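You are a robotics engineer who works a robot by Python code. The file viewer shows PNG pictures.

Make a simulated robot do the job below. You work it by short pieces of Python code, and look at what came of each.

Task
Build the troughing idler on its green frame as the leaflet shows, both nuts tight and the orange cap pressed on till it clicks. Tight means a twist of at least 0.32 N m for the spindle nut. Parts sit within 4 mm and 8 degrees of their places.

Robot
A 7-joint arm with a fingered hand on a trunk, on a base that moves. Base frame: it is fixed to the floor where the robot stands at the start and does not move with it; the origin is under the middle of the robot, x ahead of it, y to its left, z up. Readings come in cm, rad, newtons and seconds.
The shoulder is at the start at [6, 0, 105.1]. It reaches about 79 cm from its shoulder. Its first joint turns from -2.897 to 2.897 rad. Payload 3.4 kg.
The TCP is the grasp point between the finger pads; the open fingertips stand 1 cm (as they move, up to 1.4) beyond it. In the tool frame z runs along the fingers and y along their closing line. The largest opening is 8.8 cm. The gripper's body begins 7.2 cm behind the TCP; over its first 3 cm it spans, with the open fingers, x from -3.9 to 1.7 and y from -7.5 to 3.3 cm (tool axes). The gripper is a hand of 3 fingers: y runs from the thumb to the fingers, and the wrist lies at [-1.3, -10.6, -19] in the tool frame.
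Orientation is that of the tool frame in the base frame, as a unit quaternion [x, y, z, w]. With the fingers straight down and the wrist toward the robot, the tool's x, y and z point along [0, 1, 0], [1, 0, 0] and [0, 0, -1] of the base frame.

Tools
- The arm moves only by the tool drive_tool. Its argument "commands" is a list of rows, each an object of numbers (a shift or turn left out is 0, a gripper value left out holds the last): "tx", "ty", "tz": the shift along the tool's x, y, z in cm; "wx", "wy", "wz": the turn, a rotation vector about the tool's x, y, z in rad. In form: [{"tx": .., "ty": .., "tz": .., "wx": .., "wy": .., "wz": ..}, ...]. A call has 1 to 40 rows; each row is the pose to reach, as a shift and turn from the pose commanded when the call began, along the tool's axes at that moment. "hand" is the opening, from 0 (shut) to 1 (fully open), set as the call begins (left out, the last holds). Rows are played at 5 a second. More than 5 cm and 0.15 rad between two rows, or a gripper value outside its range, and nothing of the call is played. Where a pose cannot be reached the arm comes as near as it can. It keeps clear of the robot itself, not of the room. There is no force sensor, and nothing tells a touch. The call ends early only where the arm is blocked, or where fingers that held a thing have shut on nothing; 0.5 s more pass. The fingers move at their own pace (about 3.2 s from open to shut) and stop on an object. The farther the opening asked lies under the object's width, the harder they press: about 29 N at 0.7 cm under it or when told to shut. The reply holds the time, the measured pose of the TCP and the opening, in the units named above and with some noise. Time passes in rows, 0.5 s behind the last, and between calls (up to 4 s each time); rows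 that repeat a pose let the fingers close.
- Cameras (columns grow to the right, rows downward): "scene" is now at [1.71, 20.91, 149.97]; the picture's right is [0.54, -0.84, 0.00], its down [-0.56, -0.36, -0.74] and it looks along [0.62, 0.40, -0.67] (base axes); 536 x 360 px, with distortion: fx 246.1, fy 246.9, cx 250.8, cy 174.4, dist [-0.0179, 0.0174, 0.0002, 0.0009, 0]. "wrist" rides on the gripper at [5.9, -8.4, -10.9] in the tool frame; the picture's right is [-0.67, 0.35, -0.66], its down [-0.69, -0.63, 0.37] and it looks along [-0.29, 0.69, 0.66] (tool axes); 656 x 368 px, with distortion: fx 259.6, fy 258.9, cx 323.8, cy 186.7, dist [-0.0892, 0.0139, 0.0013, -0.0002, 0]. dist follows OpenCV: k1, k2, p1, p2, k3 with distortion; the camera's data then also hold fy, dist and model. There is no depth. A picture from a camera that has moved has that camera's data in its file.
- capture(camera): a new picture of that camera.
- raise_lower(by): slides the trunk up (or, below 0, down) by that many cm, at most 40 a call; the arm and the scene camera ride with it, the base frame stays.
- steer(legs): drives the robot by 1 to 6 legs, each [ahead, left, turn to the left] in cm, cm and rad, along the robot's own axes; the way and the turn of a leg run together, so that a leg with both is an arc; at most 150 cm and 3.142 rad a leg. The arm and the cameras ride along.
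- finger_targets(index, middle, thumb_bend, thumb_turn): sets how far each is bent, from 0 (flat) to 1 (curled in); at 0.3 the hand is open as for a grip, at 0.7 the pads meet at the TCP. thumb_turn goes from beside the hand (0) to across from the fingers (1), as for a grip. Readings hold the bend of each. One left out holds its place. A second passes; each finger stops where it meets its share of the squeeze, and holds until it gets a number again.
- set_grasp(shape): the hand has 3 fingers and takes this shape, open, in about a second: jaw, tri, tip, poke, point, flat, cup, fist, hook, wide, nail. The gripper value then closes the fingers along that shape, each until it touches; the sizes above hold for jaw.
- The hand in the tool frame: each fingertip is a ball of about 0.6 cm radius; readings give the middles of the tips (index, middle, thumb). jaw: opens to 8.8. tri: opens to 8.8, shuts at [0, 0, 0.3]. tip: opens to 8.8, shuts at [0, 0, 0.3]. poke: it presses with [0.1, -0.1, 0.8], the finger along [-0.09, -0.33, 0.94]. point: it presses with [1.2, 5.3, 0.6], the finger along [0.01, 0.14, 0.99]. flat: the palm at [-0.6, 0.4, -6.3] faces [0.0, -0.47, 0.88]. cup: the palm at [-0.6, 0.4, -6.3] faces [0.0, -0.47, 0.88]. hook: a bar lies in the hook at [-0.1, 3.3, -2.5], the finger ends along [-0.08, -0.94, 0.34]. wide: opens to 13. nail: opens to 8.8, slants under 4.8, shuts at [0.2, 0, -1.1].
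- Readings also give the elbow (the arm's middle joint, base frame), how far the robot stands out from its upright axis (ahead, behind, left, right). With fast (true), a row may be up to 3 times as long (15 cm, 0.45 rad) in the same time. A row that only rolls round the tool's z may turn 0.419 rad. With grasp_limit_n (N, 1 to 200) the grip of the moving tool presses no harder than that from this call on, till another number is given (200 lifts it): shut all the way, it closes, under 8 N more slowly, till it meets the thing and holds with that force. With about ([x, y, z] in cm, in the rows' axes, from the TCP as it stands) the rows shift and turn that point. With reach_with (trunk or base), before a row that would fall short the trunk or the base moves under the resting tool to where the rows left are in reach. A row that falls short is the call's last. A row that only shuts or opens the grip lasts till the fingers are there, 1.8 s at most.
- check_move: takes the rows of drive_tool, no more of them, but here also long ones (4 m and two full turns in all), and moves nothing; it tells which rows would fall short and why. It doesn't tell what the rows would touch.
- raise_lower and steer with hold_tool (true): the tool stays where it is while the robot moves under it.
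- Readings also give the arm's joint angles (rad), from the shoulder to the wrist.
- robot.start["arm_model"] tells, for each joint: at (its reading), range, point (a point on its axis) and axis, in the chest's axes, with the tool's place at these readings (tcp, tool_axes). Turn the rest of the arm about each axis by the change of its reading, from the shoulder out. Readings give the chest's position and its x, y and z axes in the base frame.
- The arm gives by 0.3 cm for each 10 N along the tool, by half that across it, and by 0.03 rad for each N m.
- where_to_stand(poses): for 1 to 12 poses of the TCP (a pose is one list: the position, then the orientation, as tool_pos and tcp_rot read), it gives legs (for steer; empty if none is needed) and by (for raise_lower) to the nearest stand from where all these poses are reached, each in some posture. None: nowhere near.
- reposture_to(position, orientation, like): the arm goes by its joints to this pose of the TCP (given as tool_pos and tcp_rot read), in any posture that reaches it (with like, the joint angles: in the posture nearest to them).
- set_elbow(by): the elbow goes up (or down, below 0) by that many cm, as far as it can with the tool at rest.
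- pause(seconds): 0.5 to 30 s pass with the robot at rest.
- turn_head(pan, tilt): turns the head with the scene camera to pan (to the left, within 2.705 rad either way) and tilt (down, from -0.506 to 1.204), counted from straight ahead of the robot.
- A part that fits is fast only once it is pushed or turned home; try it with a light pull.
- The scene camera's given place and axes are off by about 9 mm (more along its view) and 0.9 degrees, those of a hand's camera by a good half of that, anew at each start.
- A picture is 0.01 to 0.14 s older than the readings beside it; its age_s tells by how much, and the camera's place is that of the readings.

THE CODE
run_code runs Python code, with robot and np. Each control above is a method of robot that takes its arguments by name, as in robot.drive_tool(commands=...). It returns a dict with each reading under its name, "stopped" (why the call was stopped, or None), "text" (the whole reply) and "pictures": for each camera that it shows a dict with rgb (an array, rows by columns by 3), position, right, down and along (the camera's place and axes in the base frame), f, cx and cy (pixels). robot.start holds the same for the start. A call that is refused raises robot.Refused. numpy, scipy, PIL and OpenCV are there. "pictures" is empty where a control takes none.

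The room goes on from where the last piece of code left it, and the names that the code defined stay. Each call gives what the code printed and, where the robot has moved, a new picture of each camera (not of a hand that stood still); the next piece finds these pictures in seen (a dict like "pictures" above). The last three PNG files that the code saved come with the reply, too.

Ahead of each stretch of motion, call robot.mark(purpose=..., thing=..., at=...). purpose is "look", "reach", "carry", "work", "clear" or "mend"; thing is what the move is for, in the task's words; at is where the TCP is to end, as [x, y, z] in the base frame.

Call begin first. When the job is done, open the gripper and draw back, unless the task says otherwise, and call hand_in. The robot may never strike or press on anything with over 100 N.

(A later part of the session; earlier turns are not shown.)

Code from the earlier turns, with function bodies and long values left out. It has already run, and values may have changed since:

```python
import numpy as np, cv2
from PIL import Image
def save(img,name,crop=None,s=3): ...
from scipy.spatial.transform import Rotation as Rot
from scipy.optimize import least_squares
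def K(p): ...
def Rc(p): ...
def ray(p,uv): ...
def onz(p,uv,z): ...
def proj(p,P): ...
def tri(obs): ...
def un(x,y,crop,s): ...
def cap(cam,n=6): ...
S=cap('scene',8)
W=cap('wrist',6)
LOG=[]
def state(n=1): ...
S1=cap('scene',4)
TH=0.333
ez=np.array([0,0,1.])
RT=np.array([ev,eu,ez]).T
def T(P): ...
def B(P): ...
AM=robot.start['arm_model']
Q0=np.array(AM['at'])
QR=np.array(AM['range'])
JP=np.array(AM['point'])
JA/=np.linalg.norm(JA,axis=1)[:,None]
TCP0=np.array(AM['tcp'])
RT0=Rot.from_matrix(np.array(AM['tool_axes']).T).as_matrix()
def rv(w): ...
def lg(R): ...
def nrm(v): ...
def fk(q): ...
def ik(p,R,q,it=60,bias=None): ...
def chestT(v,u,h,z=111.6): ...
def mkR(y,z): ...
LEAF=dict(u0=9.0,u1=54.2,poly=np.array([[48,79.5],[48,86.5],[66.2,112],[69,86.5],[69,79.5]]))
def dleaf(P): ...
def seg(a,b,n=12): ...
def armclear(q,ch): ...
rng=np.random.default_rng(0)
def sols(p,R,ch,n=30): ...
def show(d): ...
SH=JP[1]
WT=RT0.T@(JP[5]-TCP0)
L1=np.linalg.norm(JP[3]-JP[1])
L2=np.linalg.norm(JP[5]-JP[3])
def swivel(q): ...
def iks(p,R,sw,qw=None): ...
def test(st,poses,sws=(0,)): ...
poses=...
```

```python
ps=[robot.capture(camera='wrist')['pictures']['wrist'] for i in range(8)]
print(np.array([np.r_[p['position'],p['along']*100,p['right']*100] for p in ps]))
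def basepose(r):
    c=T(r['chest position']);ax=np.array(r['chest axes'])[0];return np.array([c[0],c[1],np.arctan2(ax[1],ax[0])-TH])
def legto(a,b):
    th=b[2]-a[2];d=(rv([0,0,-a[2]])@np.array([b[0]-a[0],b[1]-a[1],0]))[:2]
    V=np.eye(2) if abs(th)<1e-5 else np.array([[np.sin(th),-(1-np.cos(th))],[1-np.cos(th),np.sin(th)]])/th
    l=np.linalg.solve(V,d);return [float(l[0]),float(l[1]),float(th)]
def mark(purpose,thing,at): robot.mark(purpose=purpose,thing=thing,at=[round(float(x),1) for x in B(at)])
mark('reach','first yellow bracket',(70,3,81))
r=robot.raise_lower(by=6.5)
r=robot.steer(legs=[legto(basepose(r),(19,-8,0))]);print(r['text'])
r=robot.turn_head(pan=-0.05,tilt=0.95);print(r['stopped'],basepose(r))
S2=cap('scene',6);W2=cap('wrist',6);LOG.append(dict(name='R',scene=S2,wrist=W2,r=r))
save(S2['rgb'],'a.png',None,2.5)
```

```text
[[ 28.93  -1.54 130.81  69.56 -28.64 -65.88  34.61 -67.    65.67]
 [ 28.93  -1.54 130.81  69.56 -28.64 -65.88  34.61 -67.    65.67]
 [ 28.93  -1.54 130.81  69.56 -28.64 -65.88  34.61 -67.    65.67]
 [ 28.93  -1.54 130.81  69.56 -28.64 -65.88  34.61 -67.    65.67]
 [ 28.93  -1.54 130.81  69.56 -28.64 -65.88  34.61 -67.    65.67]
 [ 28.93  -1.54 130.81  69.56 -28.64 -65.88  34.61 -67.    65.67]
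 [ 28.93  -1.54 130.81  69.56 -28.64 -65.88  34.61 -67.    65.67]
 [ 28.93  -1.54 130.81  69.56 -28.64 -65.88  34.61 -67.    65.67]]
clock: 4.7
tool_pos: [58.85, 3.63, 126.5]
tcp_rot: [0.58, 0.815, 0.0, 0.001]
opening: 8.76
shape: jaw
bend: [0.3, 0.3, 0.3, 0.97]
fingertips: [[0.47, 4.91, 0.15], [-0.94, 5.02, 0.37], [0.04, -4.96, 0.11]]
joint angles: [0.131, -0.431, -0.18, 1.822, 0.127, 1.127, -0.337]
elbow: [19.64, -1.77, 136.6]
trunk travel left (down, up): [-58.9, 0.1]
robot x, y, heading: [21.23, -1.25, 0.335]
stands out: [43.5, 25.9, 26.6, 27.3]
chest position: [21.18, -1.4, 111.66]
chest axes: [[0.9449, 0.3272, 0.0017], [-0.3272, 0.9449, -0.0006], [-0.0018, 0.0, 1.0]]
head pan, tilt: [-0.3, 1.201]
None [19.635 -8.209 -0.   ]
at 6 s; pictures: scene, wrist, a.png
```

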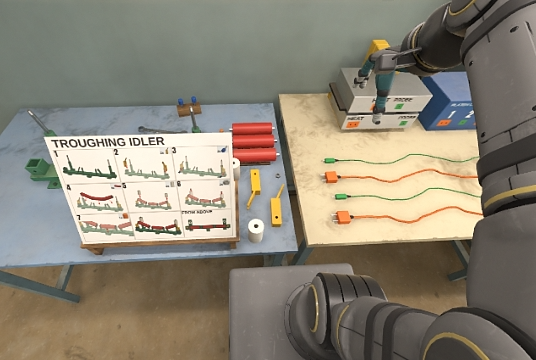

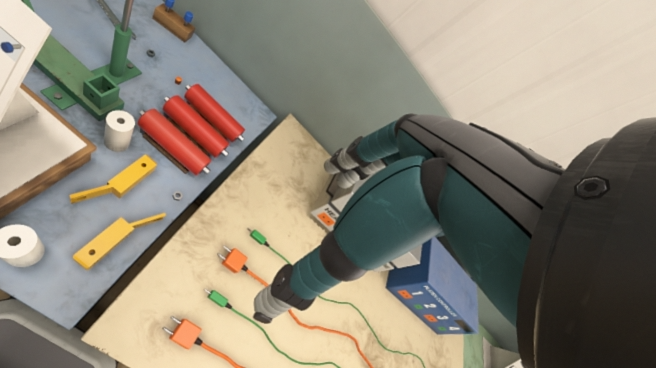

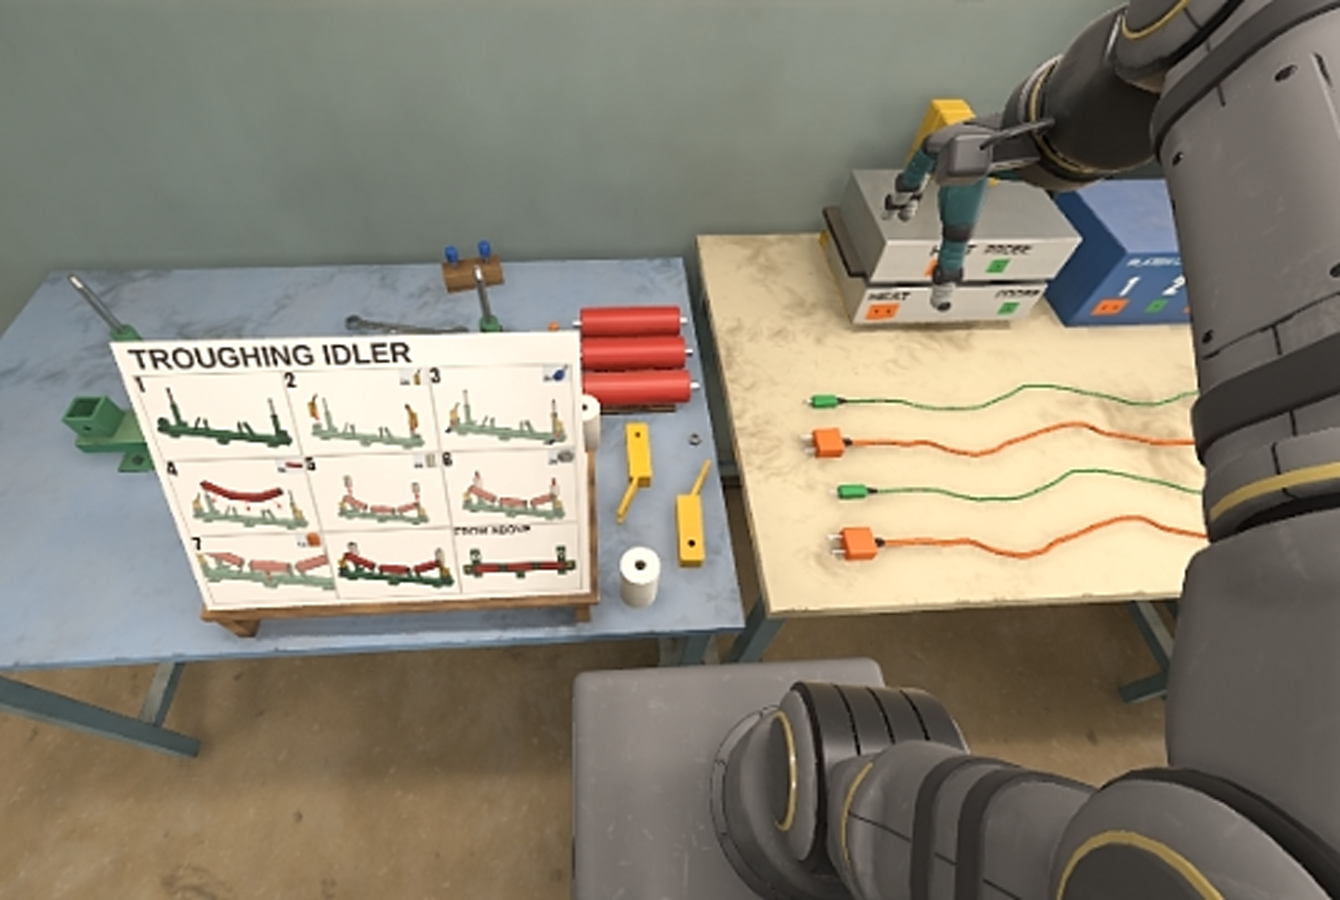

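```python
a=robot.capture(camera='wrist')['pictures']['wrist']['rgb'].astype(float);b=robot.capture(camera='wrist')['pictures']['wrist']['rgb'].astype(float);print(np.std(a-b))
save(W2['rgb'],'a.png',(0,0,290,290),4)
save(S2['rgb'],'b.png',(120,90,320,260),6)
save(S2['rgb'],'c.png',(330,0,490,130),6)
```

```text
1.4827909359595501
at 6 s; pictures: a.png, b.png, c.png
```

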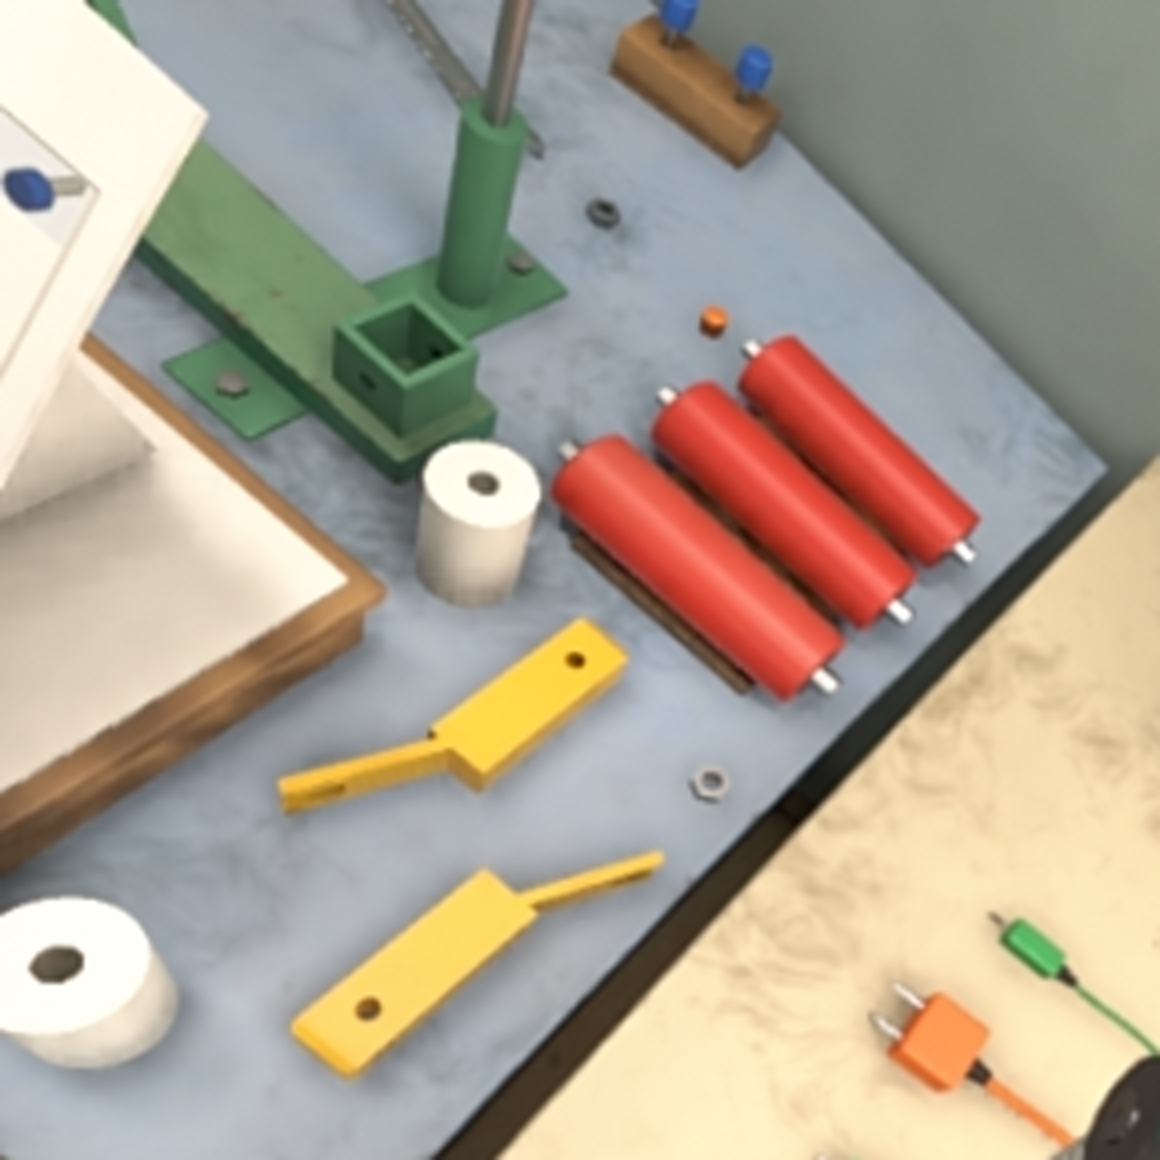

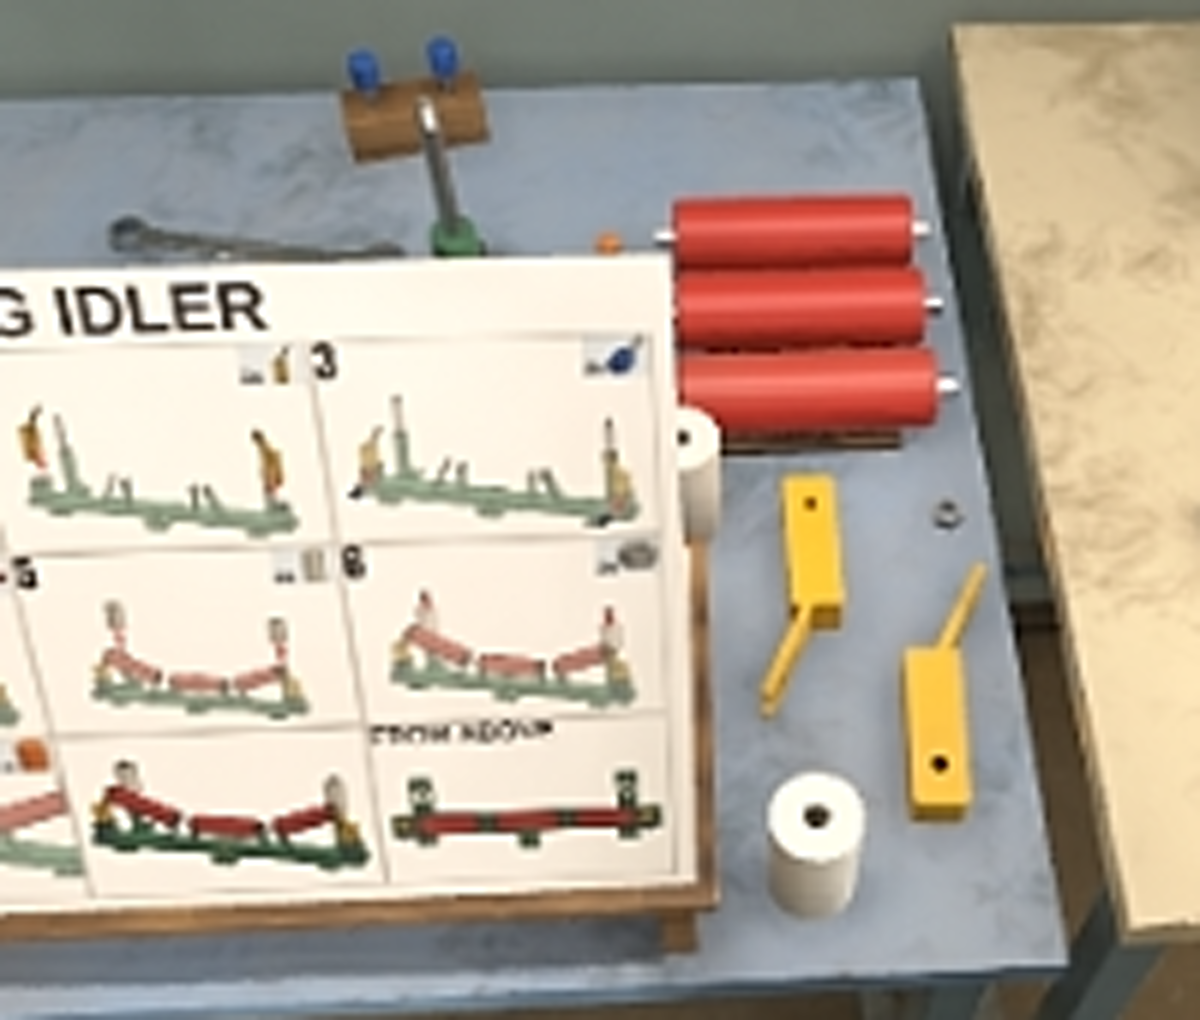

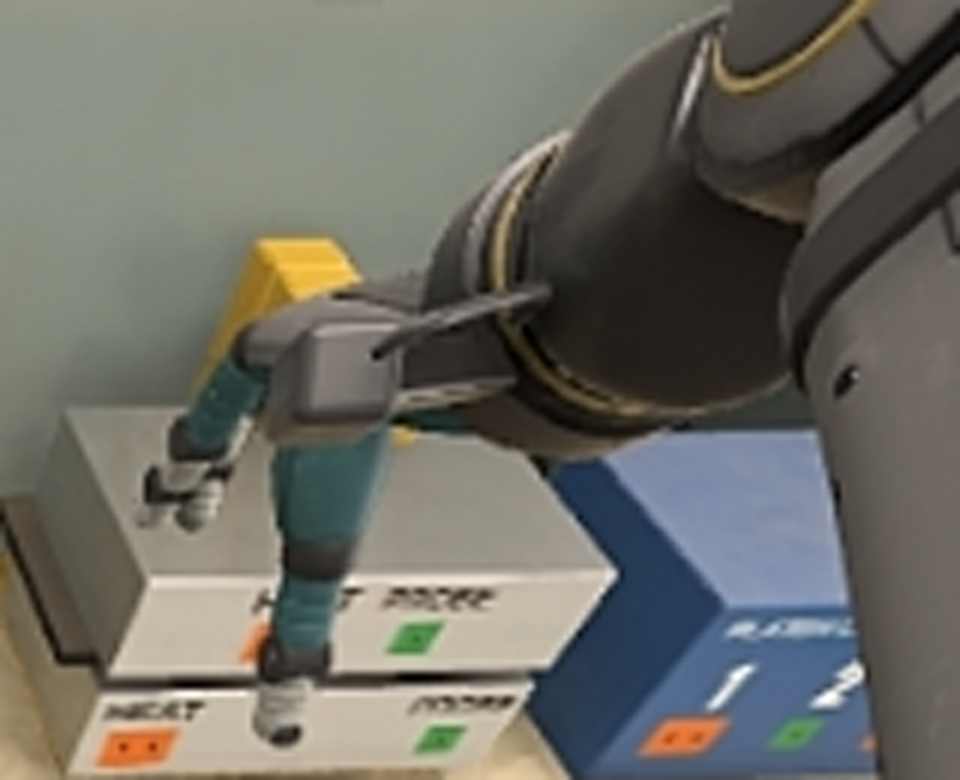

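```python
V={}   # views, table frame, nominal
def addview(name,p,cam):
    q=dict(p);q['cam']=cam
    R=Rot.from_matrix(RT.T@Rc(p)).as_matrix()
    q['p0']=T(p['position']);q['R0']=R;q['d']=np.zeros(6);V[name]=q;return q
CAL={'scene':np.zeros(6),'wrist':np.zeros(6)}
def pose(name,cal=None,d=None):
    v=V[name];c=(CAL[v['cam']] if cal is None else cal)+(v['d'] if d is None else d)
    return v['p0']+v['R0']@c[:3],v['R0']@rv(c[3:])
def view(name):
    v=dict(V[name]);p,R=pose(name);v.update(position=p,right=R[:,0],down=R[:,1],along=R[:,2]);return v
def pj(v,p,R,X):
    Q=(np.atleast_2d(X)-p)@R;x=Q[:,0]/Q[:,2];y=Q[:,1]/Q[:,2];k1,k2,p1,p2,k3=v['dist'];r2=x*x+y*y;s=1+k1*r2+k2*r2*r2
    return np.c_[v['f']*(x*s+2*p1*x*y+p2*(r2+2*x*x))+v['cx'],v['fy']*(y*s+p1*(r2+2*y*y)+2*p2*x*y)+v['cy']]
addview('S0',S,'scene');addview('W0',W,'wrist');addview('S1',S1,'scene');addview('S2',S2,'scene');addview('W2',W2,'wrist')
OBS={}
def ob(vn,crop,s,**kw):
    for k,xy in kw.items(): OBS.setdefault(k,{})[vn]=un(*xy,crop,s)
ob('S0',(120,100),5,w1=(1090,752),n1=(1193,566),y1h=(1081,526),y2h=(1186,752),tFR=(1287,962),tBR=(1185,245),lTR=(1095,243),lTL=(318,130),lBR=(978,778),lBL=(281,625),p1=(763,160),p2=(822,162),spR=(852,160),spL=(216,68),sockL=(152,277),boltL=(193,383))
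ob('W0',(0,0),4,w1=(295,450),n1=(743,350),y1h=(597,236),y2h=(539,524),tFR=(552,785),tBR=(988,73),w2=(474,53),stBR=(424,153),lBR=(55,420),r1e=(826,252),r2e=(869,192),r3e=(903,141))
ob('W2',(0,0),4,w1=(57,964),n1=(710,782),y1h=(575,660),y2h=(369,1008),tBR=(1108,467),w2=(483,483),stBR=(386,590),lTR=(206,116),r1e=(831,686),r2e=(906,616),r3e=(970,555),p1=(679,12),p2=(754,66),cap=(713,320))
ob('S2',(120,90),6,w1=(816,816),n1=(948,514),y1h=(811,503),y2h=(940,764),tBR=(917,78),tFR=(1068,962),w2=(683,437),lTR=(671,255),lBR=(696,883),r1e=(958,385),r2e=(943,302),r3e=(930,228),p1=(364,68),p2=(442,56),cap=(609,243),spR=(425,100))
ob('S2',(0,0),2.5,lTL=(110,343),lBL=(209,611),spL=(73,278),sockL=(86,408),boltL=(134,461))
PT={}
def ba(names=None,sig=.6,verbose=True):
    names=[k for k in (names or OBS) if len(OBS[k])>1]
    vs=sorted({v for k in names for v in OBS[k]})
    X0=np.array([tri([(view(v),uv) for v,uv in OBS[k].items()])[0] for k in names])
    idx={v:[i for i,k in enumerate(names) if v in OBS[k]] for v in vs};uv={v:np.array([OBS[names[i]][v] for i in idx[v]]) for v in vs}
    def f(x,full=False):
        cal={'scene':x[:6],'wrist':x[6:12]};D=x[12:12+6*len(vs)].reshape(-1,6);X=x[12+6*len(vs):].reshape(-1,3)
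        res=[pj(V[v],*pose(v,cal[V[v]['cam']],D[j]),X[idx[v]])-uv[v] for j,v in enumerate(vs)]
        if full: return res
        return np.concatenate([r.ravel()/sig for r in res]+[x[:6]/[.5,.5,.8,.01,.01,.01],x[6:12]/[.3,.3,.45,.006,.006,.006],(D/[.04,.04,.04,.0012,.0012,.0012]).ravel()])
    s=least_squares(f,np.r_[CAL['scene'],CAL['wrist'],np.zeros(6*len(vs)),X0.ravel()],loss='soft_l1',x_scale='jac')
    x=s.x;CAL['scene']=x[:6];CAL['wrist']=x[6:12]
    for j,v in enumerate(vs): V[v]['d']=x[12+6*j:18+6*j]
    for k,X in zip(names,x[12+6*len(vs):].reshape(-1,3)): PT[k]=X
    sd=np.sqrt(np.diag(np.linalg.inv(s.jac.T@s.jac)))
    print('scene',CAL['scene'],'wrist',CAL['wrist'],'sd',sd[6:12])
    print({v:round(float(np.sqrt((r**2).mean())),2) for v,r in zip(vs,f(x,True))})
    if verbose:
        for k in names: print(k,np.round(PT[k],2),end='; ')
ba()
w=view('W2');print()
for n,q,z in [('sock',(404,337),86),('n2',(603,212),80.5),('post',(465,290),81),('boltF',(232,383),81),('boltB',(520,262),81)]: print(n,onz(w,un(*q,(0,0),4),z))
```

```text
scene [-0.149 -0.047  0.437  0.001  0.008 -0.018] wrist [ 0.168  0.126 -0.011 -0.005 -0.     0.002] sd [0.325 0.275 0.335 0.006 0.005 0.004]
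{'S0': 0.27, 'S2': 0.23, 'W0': 0.14, 'W2': 0.14}
w1 [50.88  3.6  88.5 ]; n1 [73.83 -5.95 80.79]; y1h [72.98  2.54 83.36]; y2h [55.85 -3.4  83.43]; tFR [46.08 -9.14 80.31]; tBR [115.96  -8.33  80.24]; lTR [ 62.89   9.43 113.82]; lTL [ 62.8   51.67 113.53]; lBR [48.23  9.45 87.78]; lBL [47.4  51.15 88.03]; p1 [110.01  32.78  86.16]; p2 [111.06  27.29  86.52]; spR [ 87.12  23.31 101.81]; spL [ 85.05  72.8  102.74]; sockL [76.28 77.28 88.01]; boltL [70.96 72.05 82.65]; w2 [74.05 10.   88.48]; stBR [67.96  8.62 87.27]; r1e [81.   -6.86 84.31]; r2e [88.05 -6.81 84.33]; r3e [95.35 -6.64 83.98]; cap [97.   15.28 81.16]; 
sock [78.25  19.006 86.   ]
n2 [97.509 24.749 80.5  ]
post [85.894 22.978 81.   ]
boltF [73.019 23.069 81.   ]
boltB [89.887 23.33  81.   ]
at 6 s; pictures: none, as the robot has not moved
```

```python
from scipy.ndimage import gaussian_filter1d
def meas(r): return T(r['tool_pos']),RT.T@Rot.from_quat(r['tcp_rot']).as_matrix()
G={'r':r,'cmd':meas(r)}
def mkpath(wps,lin=3.5,ang=.12,start=None,blend=True):
    pts=[start or G['cmd']]+[(np.array(p,float),R) for p,R in wps]
    L=[max(np.linalg.norm(b[0]-a[0])/lin,np.linalg.norm(lg(b[1]@a[1].T))/ang,1e-3) for a,b in zip(pts,pts[1:])]
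    C=np.r_[0,np.cumsum(L)];tot=C[-1]
    n=int(np.ceil(tot+(1 if tot>2 else 0)-1e-6));w=np.ones(n)
    if n>3: w[0]=.55;w[-1]=.45
    s=np.cumsum(w)/w.sum()*tot
    def at(t):
        t=np.clip(t,0,tot);i=min(np.searchsorted(C,t,side='right')-1,len(L)-1);f=(t-C[i])/L[i];a,b=pts[i],pts[i+1]
        return a[0]+f*(b[0]-a[0]),rv(f*lg(b[1]@a[1].T))@a[1]
    out=[]
    for t in s:
        p,R=at(t)
        if blend:
            h=min(.7,t,tot-t);pa,Ra=at(t-h);pb,Rb=at(t+h);p=(2*p+pa+pb)/4;R=rv((lg(Ra@R.T)+lg(Rb@R.T))/4)@R
        out.append((p,R))
    return out
def rows(path):
    p0,R0=G['cmd'];out=[]
    for p,R in path:
        t=R0.T@(p-p0);w=Rot.from_matrix(R0.T@R).as_rotvec();out.append(dict(zip(('tx','ty','tz','wx','wy','wz'),map(float,np.r_[t,w]))))
    return out
def chest(r=None):
    r=r or G['r'];return T(r['chest position']),RT.T@np.array(r['chest axes']).T
def rep(r=None):
    r=r or G['r'];p,R=meas(r);pc,Rq=G['cmd']
    print('t',r['clock'],'stop',r['stopped'],'p',np.round(p,2),'err',np.round(p-pc,2),np.round(lg(R@Rq.T),3),'open',r['opening'],'q',np.round(r['joint angles'],2),'chest',np.round(chest(r)[0],1))
def play(path,hand=None,quiet=False,**kw):
    for i in range(0,len(path),40):
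        part=path[i:i+40];k=dict(kw)
        if hand is not None and i==0:k['hand']=float(hand)
        r=robot.drive_tool(commands=rows(part),**k);G['r']=r
        if r['stopped']:
            print(r['text']);G['want']=part[-1];G['cmd']=meas(r);rep();return False
        G['cmd']=part[-1]
    if not quiet: rep()
    return True
def go(wps,lin=3.5,ang=.12,hand=None,**kw): return play(mkpath(wps,lin,ang),hand,**kw)
def chk(wps): print(robot.check_move(commands=rows([(np.array(p,float),R) for p,R in wps]))['text'])
def snap(name,scene=True):
    addview('W'+name,cap('wrist',4),'wrist')['r']=G['r'];V['W'+name]['cmd']=G['cmd']
    if scene: addview('S'+name,cap('scene',4),'scene')['r']=G['r']
def sv(name,crop=None,s=2,f='a.png'): save(V[name]['rgb'],f,crop,s)
A=((71,1,106),mkR([.15,1,0],[.15,0,-1]))
chk([A,((66,2.3,89),mkR([0,1,0],[.5,0,-.87]))])
mark('reach','first yellow bracket',(68,2.3,82))
go([((68,-5,118),mkR([.6,.8,0],[.08,0,-1])),A],hand=.62)
print(G['r']['text']);print(show(armclear(np.array(G['r']['joint angles']),chest())))
snap('3');sv('W3',None,2.4);sv('S3',(120,40,400,260),5,'b.png')
```

```text
every row is in reach
fingertips at the last pose, as now bent (base frame): [[59.8, 28.3, 88.6], [61.0, 28.8, 89.2], [63.4, 19.1, 88.9]]
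t 9.0 stop None p [ 70.94   0.95 106.  ] err [-0.06 -0.05  0.  ] [-0.001  0.001 -0.001] open 5.46 q [-0.14  0.37 -0.22  1.64  0.85  1.09 -1.92] chest [ 19.7  -8.2 111.6]
clock: 9.0
tool_pos: [66.73, 24.09, 106.0]
tcp_rot: [-0.092, 0.993, 0.017, 0.072]
opening: 5.46
shape: jaw
bend: [0.45, 0.45, 0.46, 0.99]
fingertips: [[0.54, 3.27, 0.37], [-0.88, 3.28, 0.28], [0.0, -3.44, 0.33]]
joint angles: [-0.143, 0.374, -0.218, 1.639, 0.848, 1.091, -1.916]
elbow: [38.4, 5.86, 134.66]
joints allow a turn about the tool's z of: [1.047, -1.92]
trunk travel left (down, up): [-58.9, 0.1]
robot x, y, heading: [21.21, -1.26, 0.335]
stands out: [54.2, 25.9, 26.6, 27.3]
chest position: [21.28, -1.27, 111.59]
chest axes: [[0.9451, 0.3268, 0.0002], [-0.3268, 0.9451, -0.0006], [-0.0004, 0.0005, 1.0]]
head pan, tilt: [-0.052, 0.951]
{'up': 36.9, 'fore': 22.7, 'hand': 11.2, 'cam': 16.4, 'elbow': [38.4, -7.1, 134.6]}
at 9 s; pictures: scene, wrist, a.png, b.png
```

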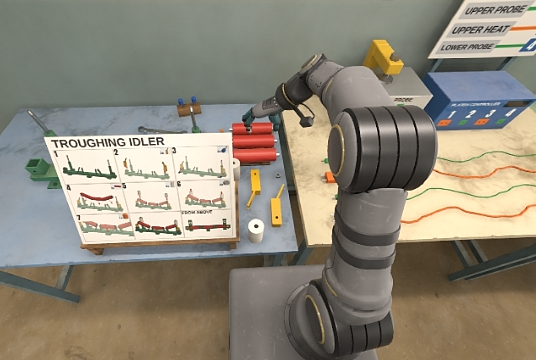

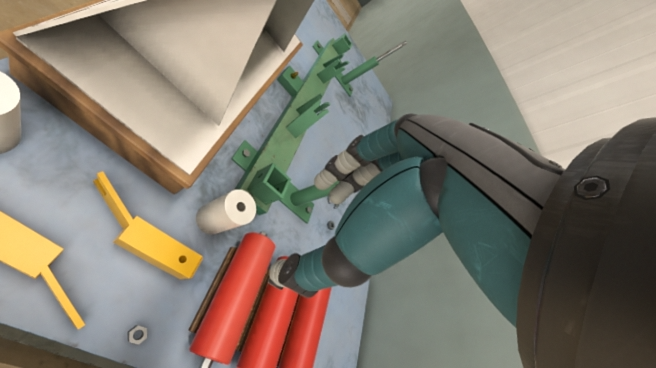

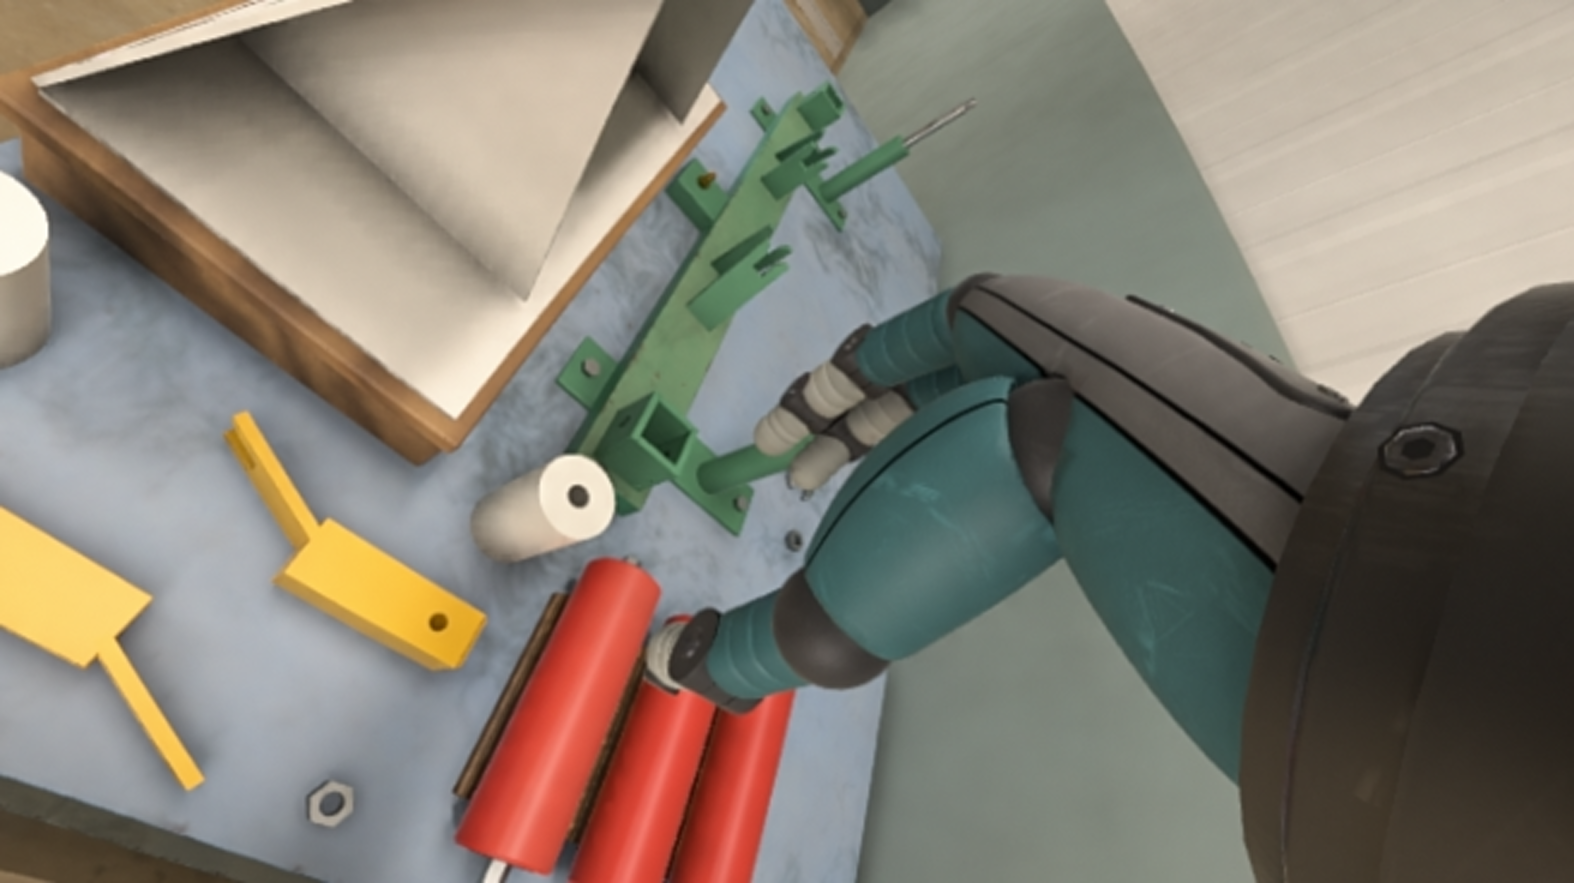

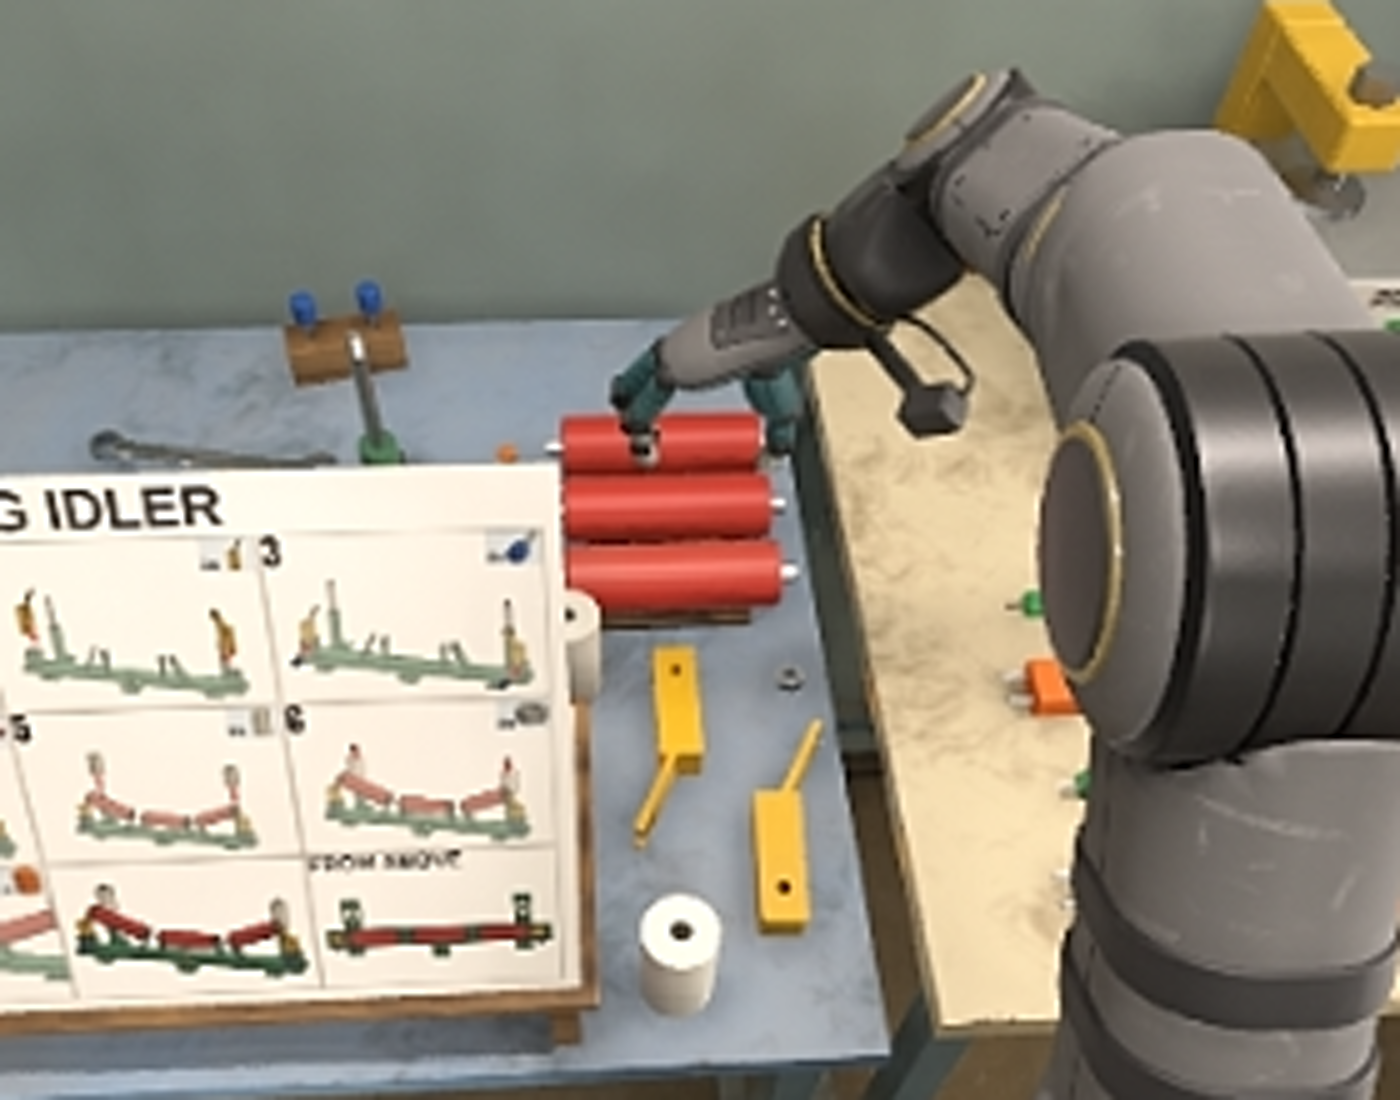

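```python
sv('W3',(0,160,220,350),6,'a.png');sv('W3',(220,25,420,235),6,'b.png');sv('W2',(30,50,170,210),8,'c.png')
```

```text
at 9 s; pictures: a.png, b.png, c.png
```

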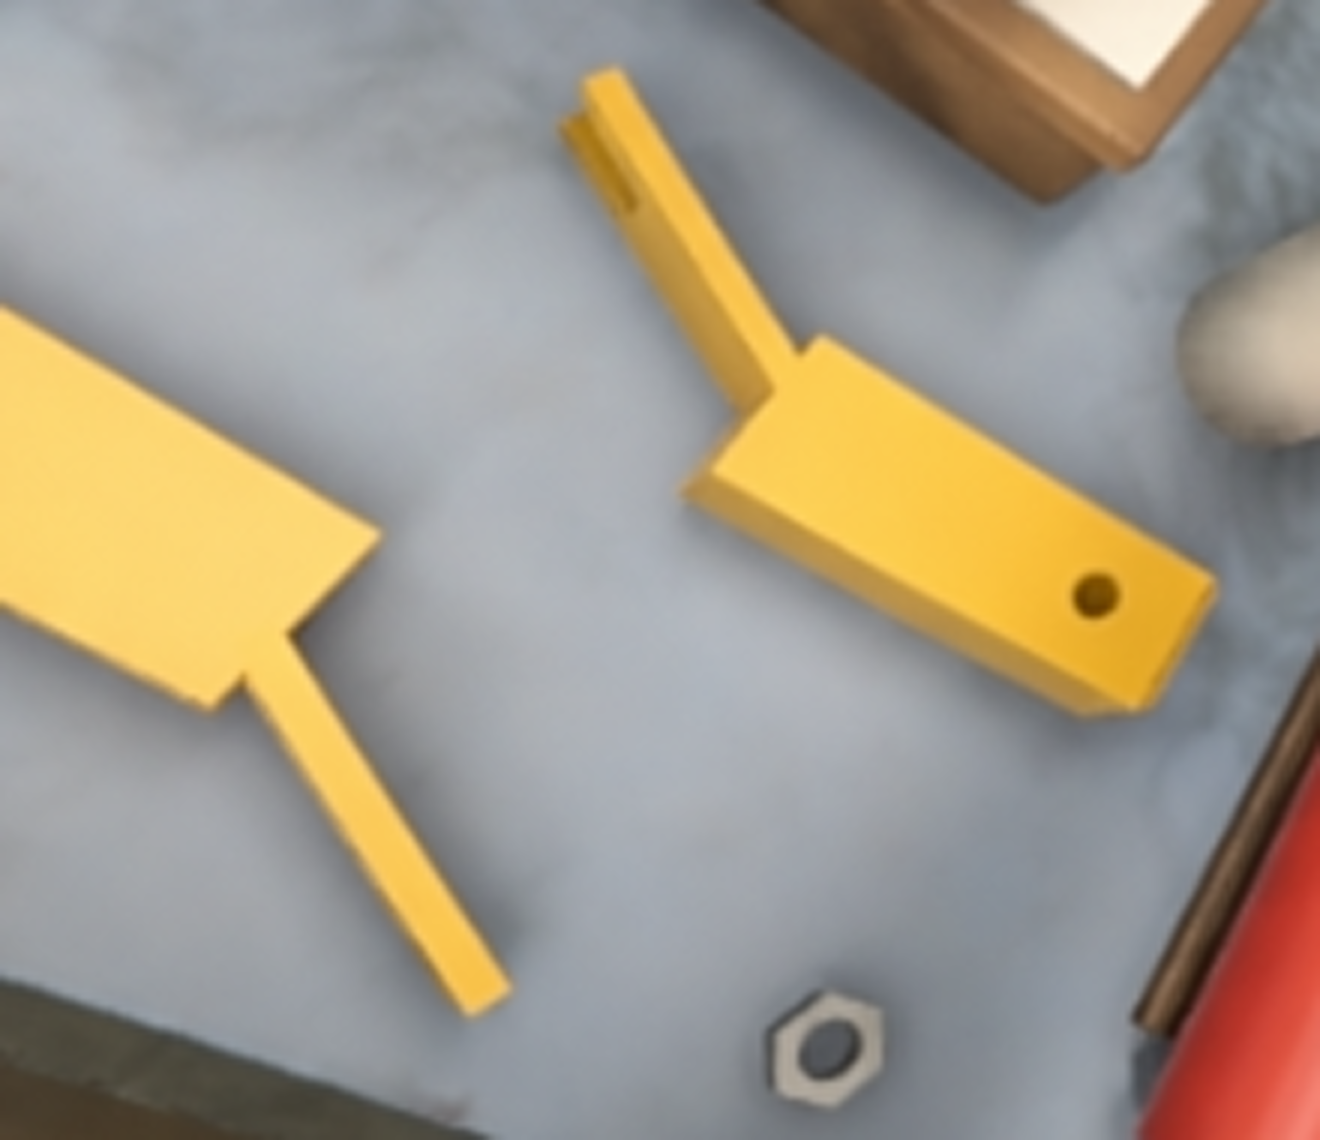

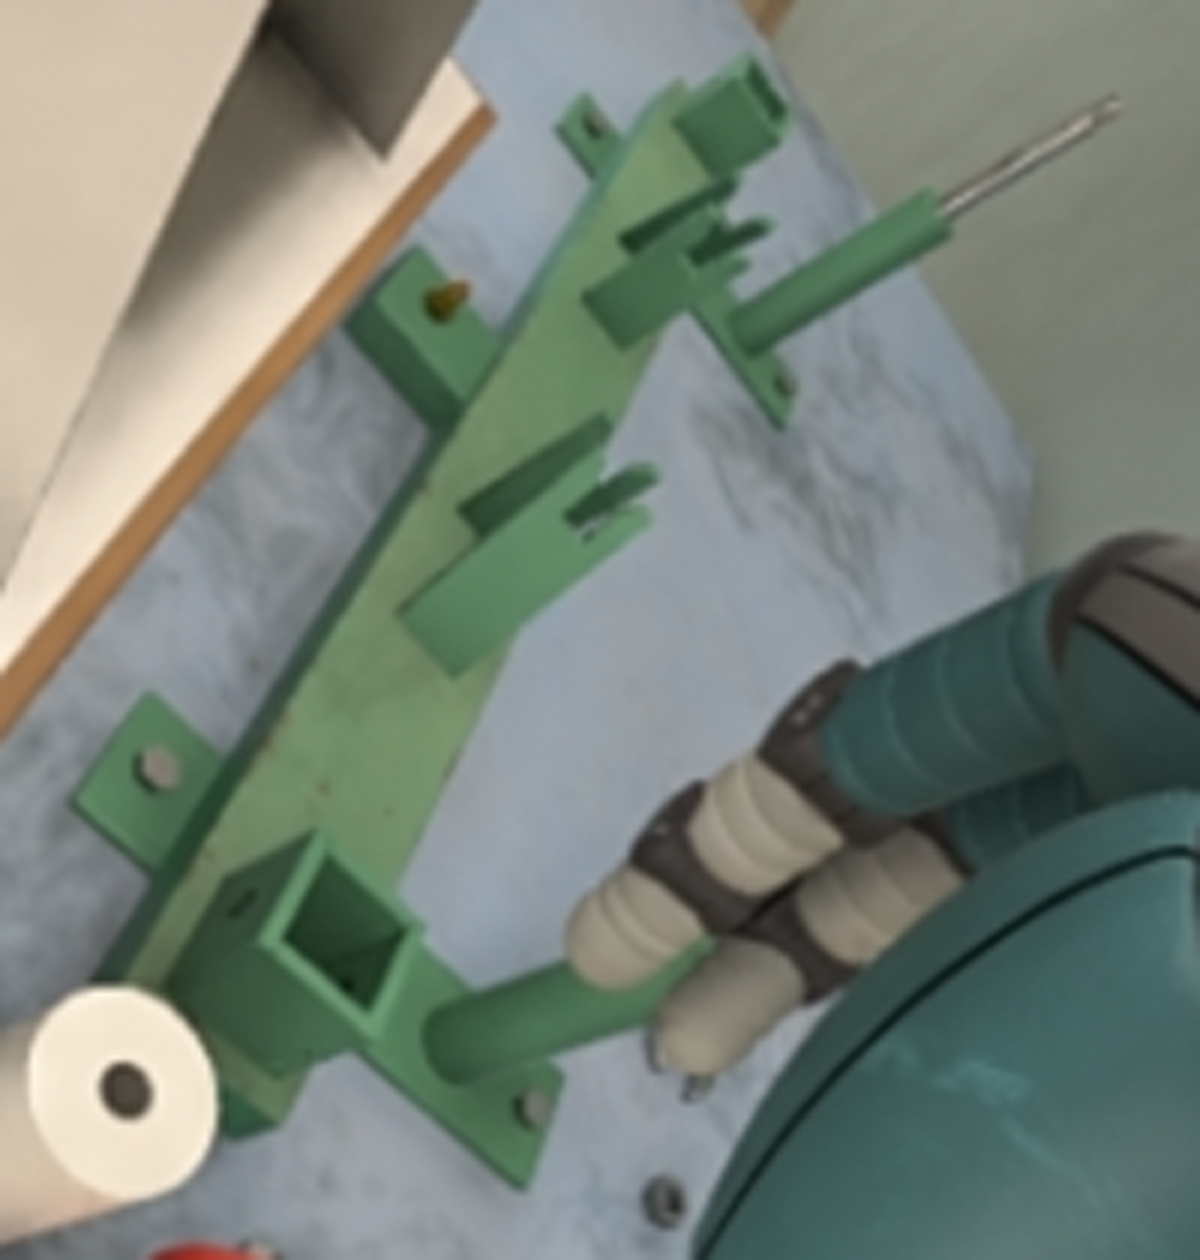

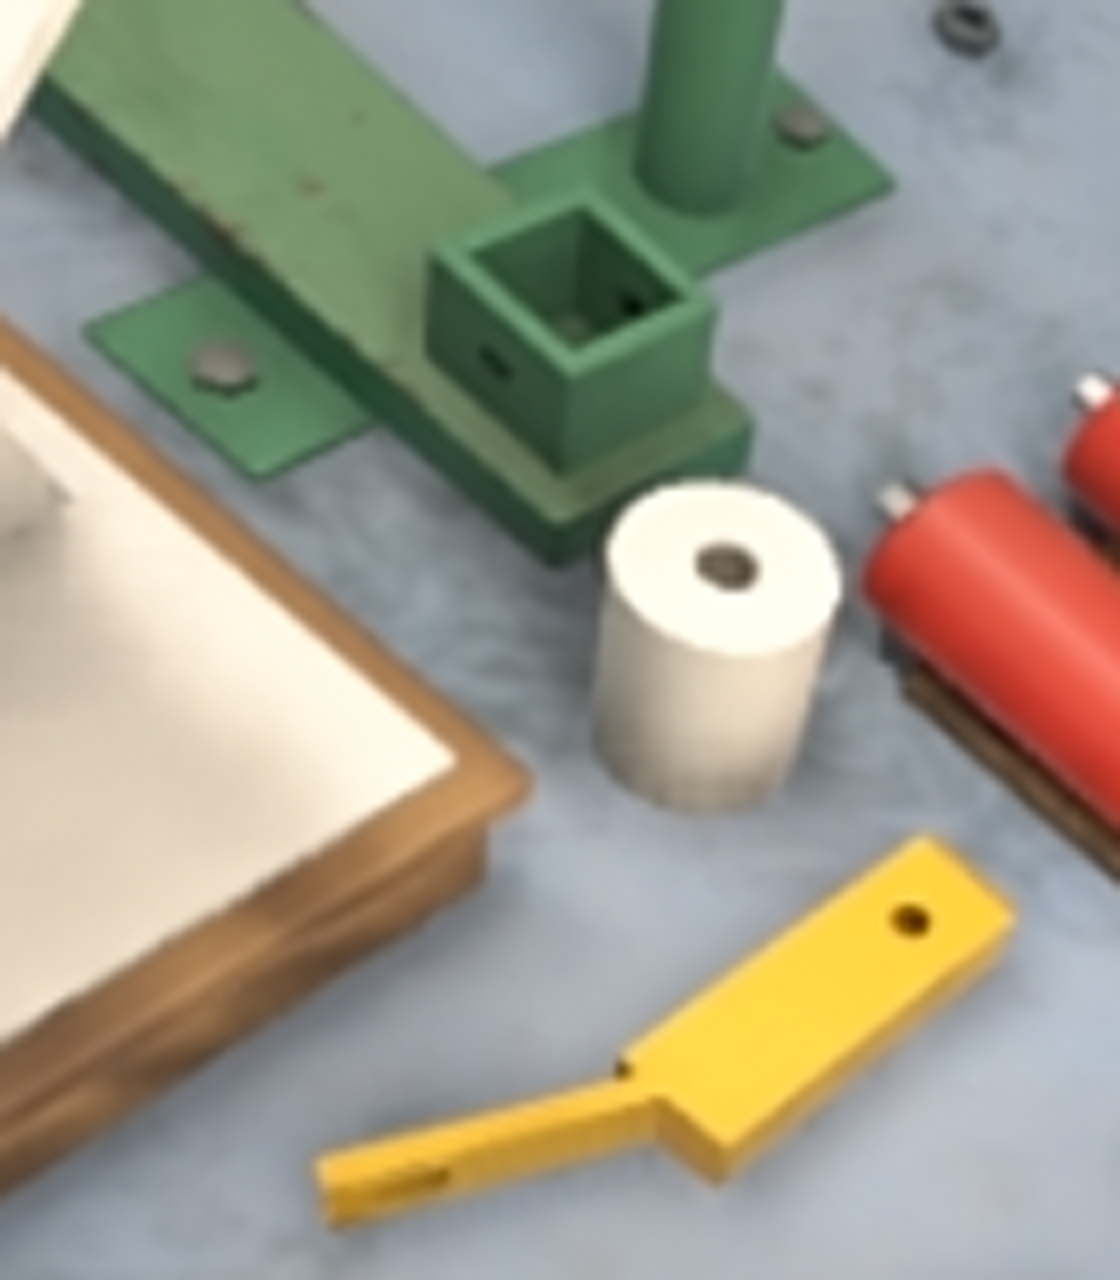

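```python
ob('W3',(0,160),6,y1h=(1096,595),y1a=(821,333),y1b=(710,470),y1c=(1213,579),y1d=(1137,708),y1bb=(681,492),y1tip=(601,72),y2b=(385,536),y2a=(210,714),y2tip=(492,1005),n1=(829,1050),whBR=(1138,89))
ob('W3',(220,25),6,w2=(125,1091),boltF=(159,768),boltB=(534,1109),boltL=(594,124),spL=(1117,103),n2=(668,1202),skFL=(322,851),skFR=(283,938),skBR=(366,1014),skBL=(406,929),ftFL=(150,689),ftFR=(71,800),ftBR=(526,1188),sockL=(765,92))
ob('W2',(30,50),8,y1h=(910,920),y1a=(621,1057),y1b=(724,1147),y1c=(927,833),y1d=(1017,913),y1bb=(718,1187),whBR=(458,762),w2=(727,566),boltF=(224,362),boltB=(801,123),n2=(967,22),skFL=(468,256),skFR=(571,350),skBR=(687,297),skBL=(580,207),ftFL=(82,330),ftFR=(258,474),ftBR=(896,181))
ob('W2',(0,0),4,y2b=(486,869),y2a=(538,913),y2tip=(661,855))
ob('W0',(0,0),4,y1b=(554,334),y1bb=(546,366),y1c=(587,200),y1d=(641,235),y2b=(593,410),whBR=(391,146),y1tip=(386,347),y2tip=(734,396))
ba()
```

```text
scene [-0.012  0.022  0.409 -0.001  0.015 -0.013] wrist [ 0.394  0.575  0.026 -0.011  0.002  0.003] sd [0.335 0.212 0.286 0.004 0.004 0.004]
{'S0': 0.28, 'S2': 0.24, 'W0': 0.19, 'W2': 0.18, 'W3': 0.13}
w1 [50.65  3.02 88.22]; n1 [73.67 -6.79 80.35]; y1h [72.74  1.79 83.09]; y2h [55.59 -4.05 83.12]; tFR [45.75 -9.75 79.99]; tBR [115.69  -9.4   79.9 ]; lTR [ 62.78   8.83 113.62]; lTL [ 62.97  51.09 113.28]; lBR [48.03  8.9  87.49]; lBL [47.53 50.7  87.71]; p1 [109.95  31.76  85.81]; p2 [110.96  26.26  86.19]; spR [ 87.09  22.52 101.52]; spL [ 85.3   71.94 102.47]; sockL [76.8  76.8  87.38]; boltL [72.51 72.8  80.58]; w2 [73.94  9.28 88.13]; stBR [67.81  7.94 86.94]; r1e [80.79 -7.69 83.97]; r2e [87.85 -7.68 84.  ]; r3e [95.14 -7.57 83.65]; cap [96.83 14.34 80.86]; y1a [65.75  3.18 83.29]; y1b [65.79  0.33 82.83]; y1c [74.67  3.24 83.09]; y1d [74.66  0.34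 83.02]; y1bb [65.86  0.31 80.2 ]; y1tip [60.16  4.94 83.12]; y2b [62.69 -2.95 83.01]; y2a [62.55 -5.96 82.84]; y2tip [68.04 -7.9  83.06]; whBR [66.97  8.93 87.2 ]; boltF [72.74 22.09 81.24]; boltB [89.41 22.15 81.26]; n2 [96.8  23.39 81.  ]; skFL [75.6  18.45 87.56]; skFR [75.82 15.68 87.34]; skBR [78.75 15.56 87.49]; skBL [78.91 18.86 87.09]; ftFL [71.31 24.36 80.82]; ftFR [71.35 19.5  80.88]; ftBR [90.31 19.55 81.13];
at 9 s; pictures: none, as the robot has not moved
```

```python
V['W2']['r']=LOG[2]['r'];V['W0']['r']=robot.start;V['S2']['r']=LOG[2]['r']
# nominal camera in tool frame
cs=[]
for n in ('W0','W2','W3'):
    p,R=meas(V[n]['r']);cs.append((R.T@(V[n]['p0']-p),R.T@V[n]['R0']));print(cs[-1][0],lg(cs[-1][1]))
CTp=np.mean([c[0] for c in cs],0);CTR=Rot.from_matrix([c[1] for c in cs]).mean().as_matrix()
def toolof(n):
    v=V['W'+n[1:]];p=v['p0']+v['R0']@v['d'][:3];R=v['R0']@rv(v['d'][3:])@CTR.T;return p-R@CTp,R
def draw(n,crop=None,s=2,f='a.png',pts=(),lines=(),balls=(),col=(255,0,255),gain=1):
    v=V[n];img=v['rgb'];crop=crop or (0,0,img.shape[1],img.shape[0]);x0,y0,x1,y1=crop
    im=cv2.resize(img[y0:y1,x0:x1],None,fx=s,fy=s,interpolation=cv2.INTER_CUBIC);im=np.clip(im*float(gain),0,255).astype(np.uint8);p,R=pose(n)
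    def P(X): return np.round(((pj(v,p,R,X)-[x0,y0]+.5)*s-.5)*16).clip(-1e6,1e6).astype(np.int32)
    for X in pts: cv2.circle(im,tuple(P(X)[0].tolist()),40,col,-1,cv2.LINE_AA,4)
    for L in lines:
        L=np.array(L,float)
        if len(L)==2:L=np.linspace(L[0],L[1],8)
        Q=(L-p)@R
        if np.all(Q[:,2]>1) and np.all(np.hypot(Q[:,0],Q[:,1])/Q[:,2]<2.2): cv2.polylines(im,[P(L)],False,col,1,cv2.LINE_AA,4)
    for X,r in balls:
        d=nrm(X-p);a=nrm(np.cross(d,[.1,.2,1]));b=np.cross(d,a);t=np.linspace(0,6.284,40)[:,None]
        cv2.polylines(im,[P(X+r*(a*np.cos(t)+b*np.sin(t)))],False,(0,255,255),1,cv2.LINE_AA,4)
    Image.fromarray(im).save(f)
def tips(n):
    p,R=toolof(n);return [(p+R@np.array(t),.6) for t in V[n]['r']['fingertips']]
draw('W3',(250,130,400,310),6,'a.png',balls=tips('W3'))
draw('W2',(230,130,400,340),5,'b.png',balls=tips('W2'))
draw('S2',(340,50,420,135),10,'c.png',balls=tips('S2'),pts=[pose('W2')[0]])
```

```text
[  6.    -8.32 -10.86] [-0.727  0.819  2.284]
[  5.898  -8.319 -10.909] [-0.726  0.818  2.285]
[  5.801  -8.403 -10.818] [-0.728  0.816  2.282]
at 9 s; pictures: a.png, b.png, c.png
```

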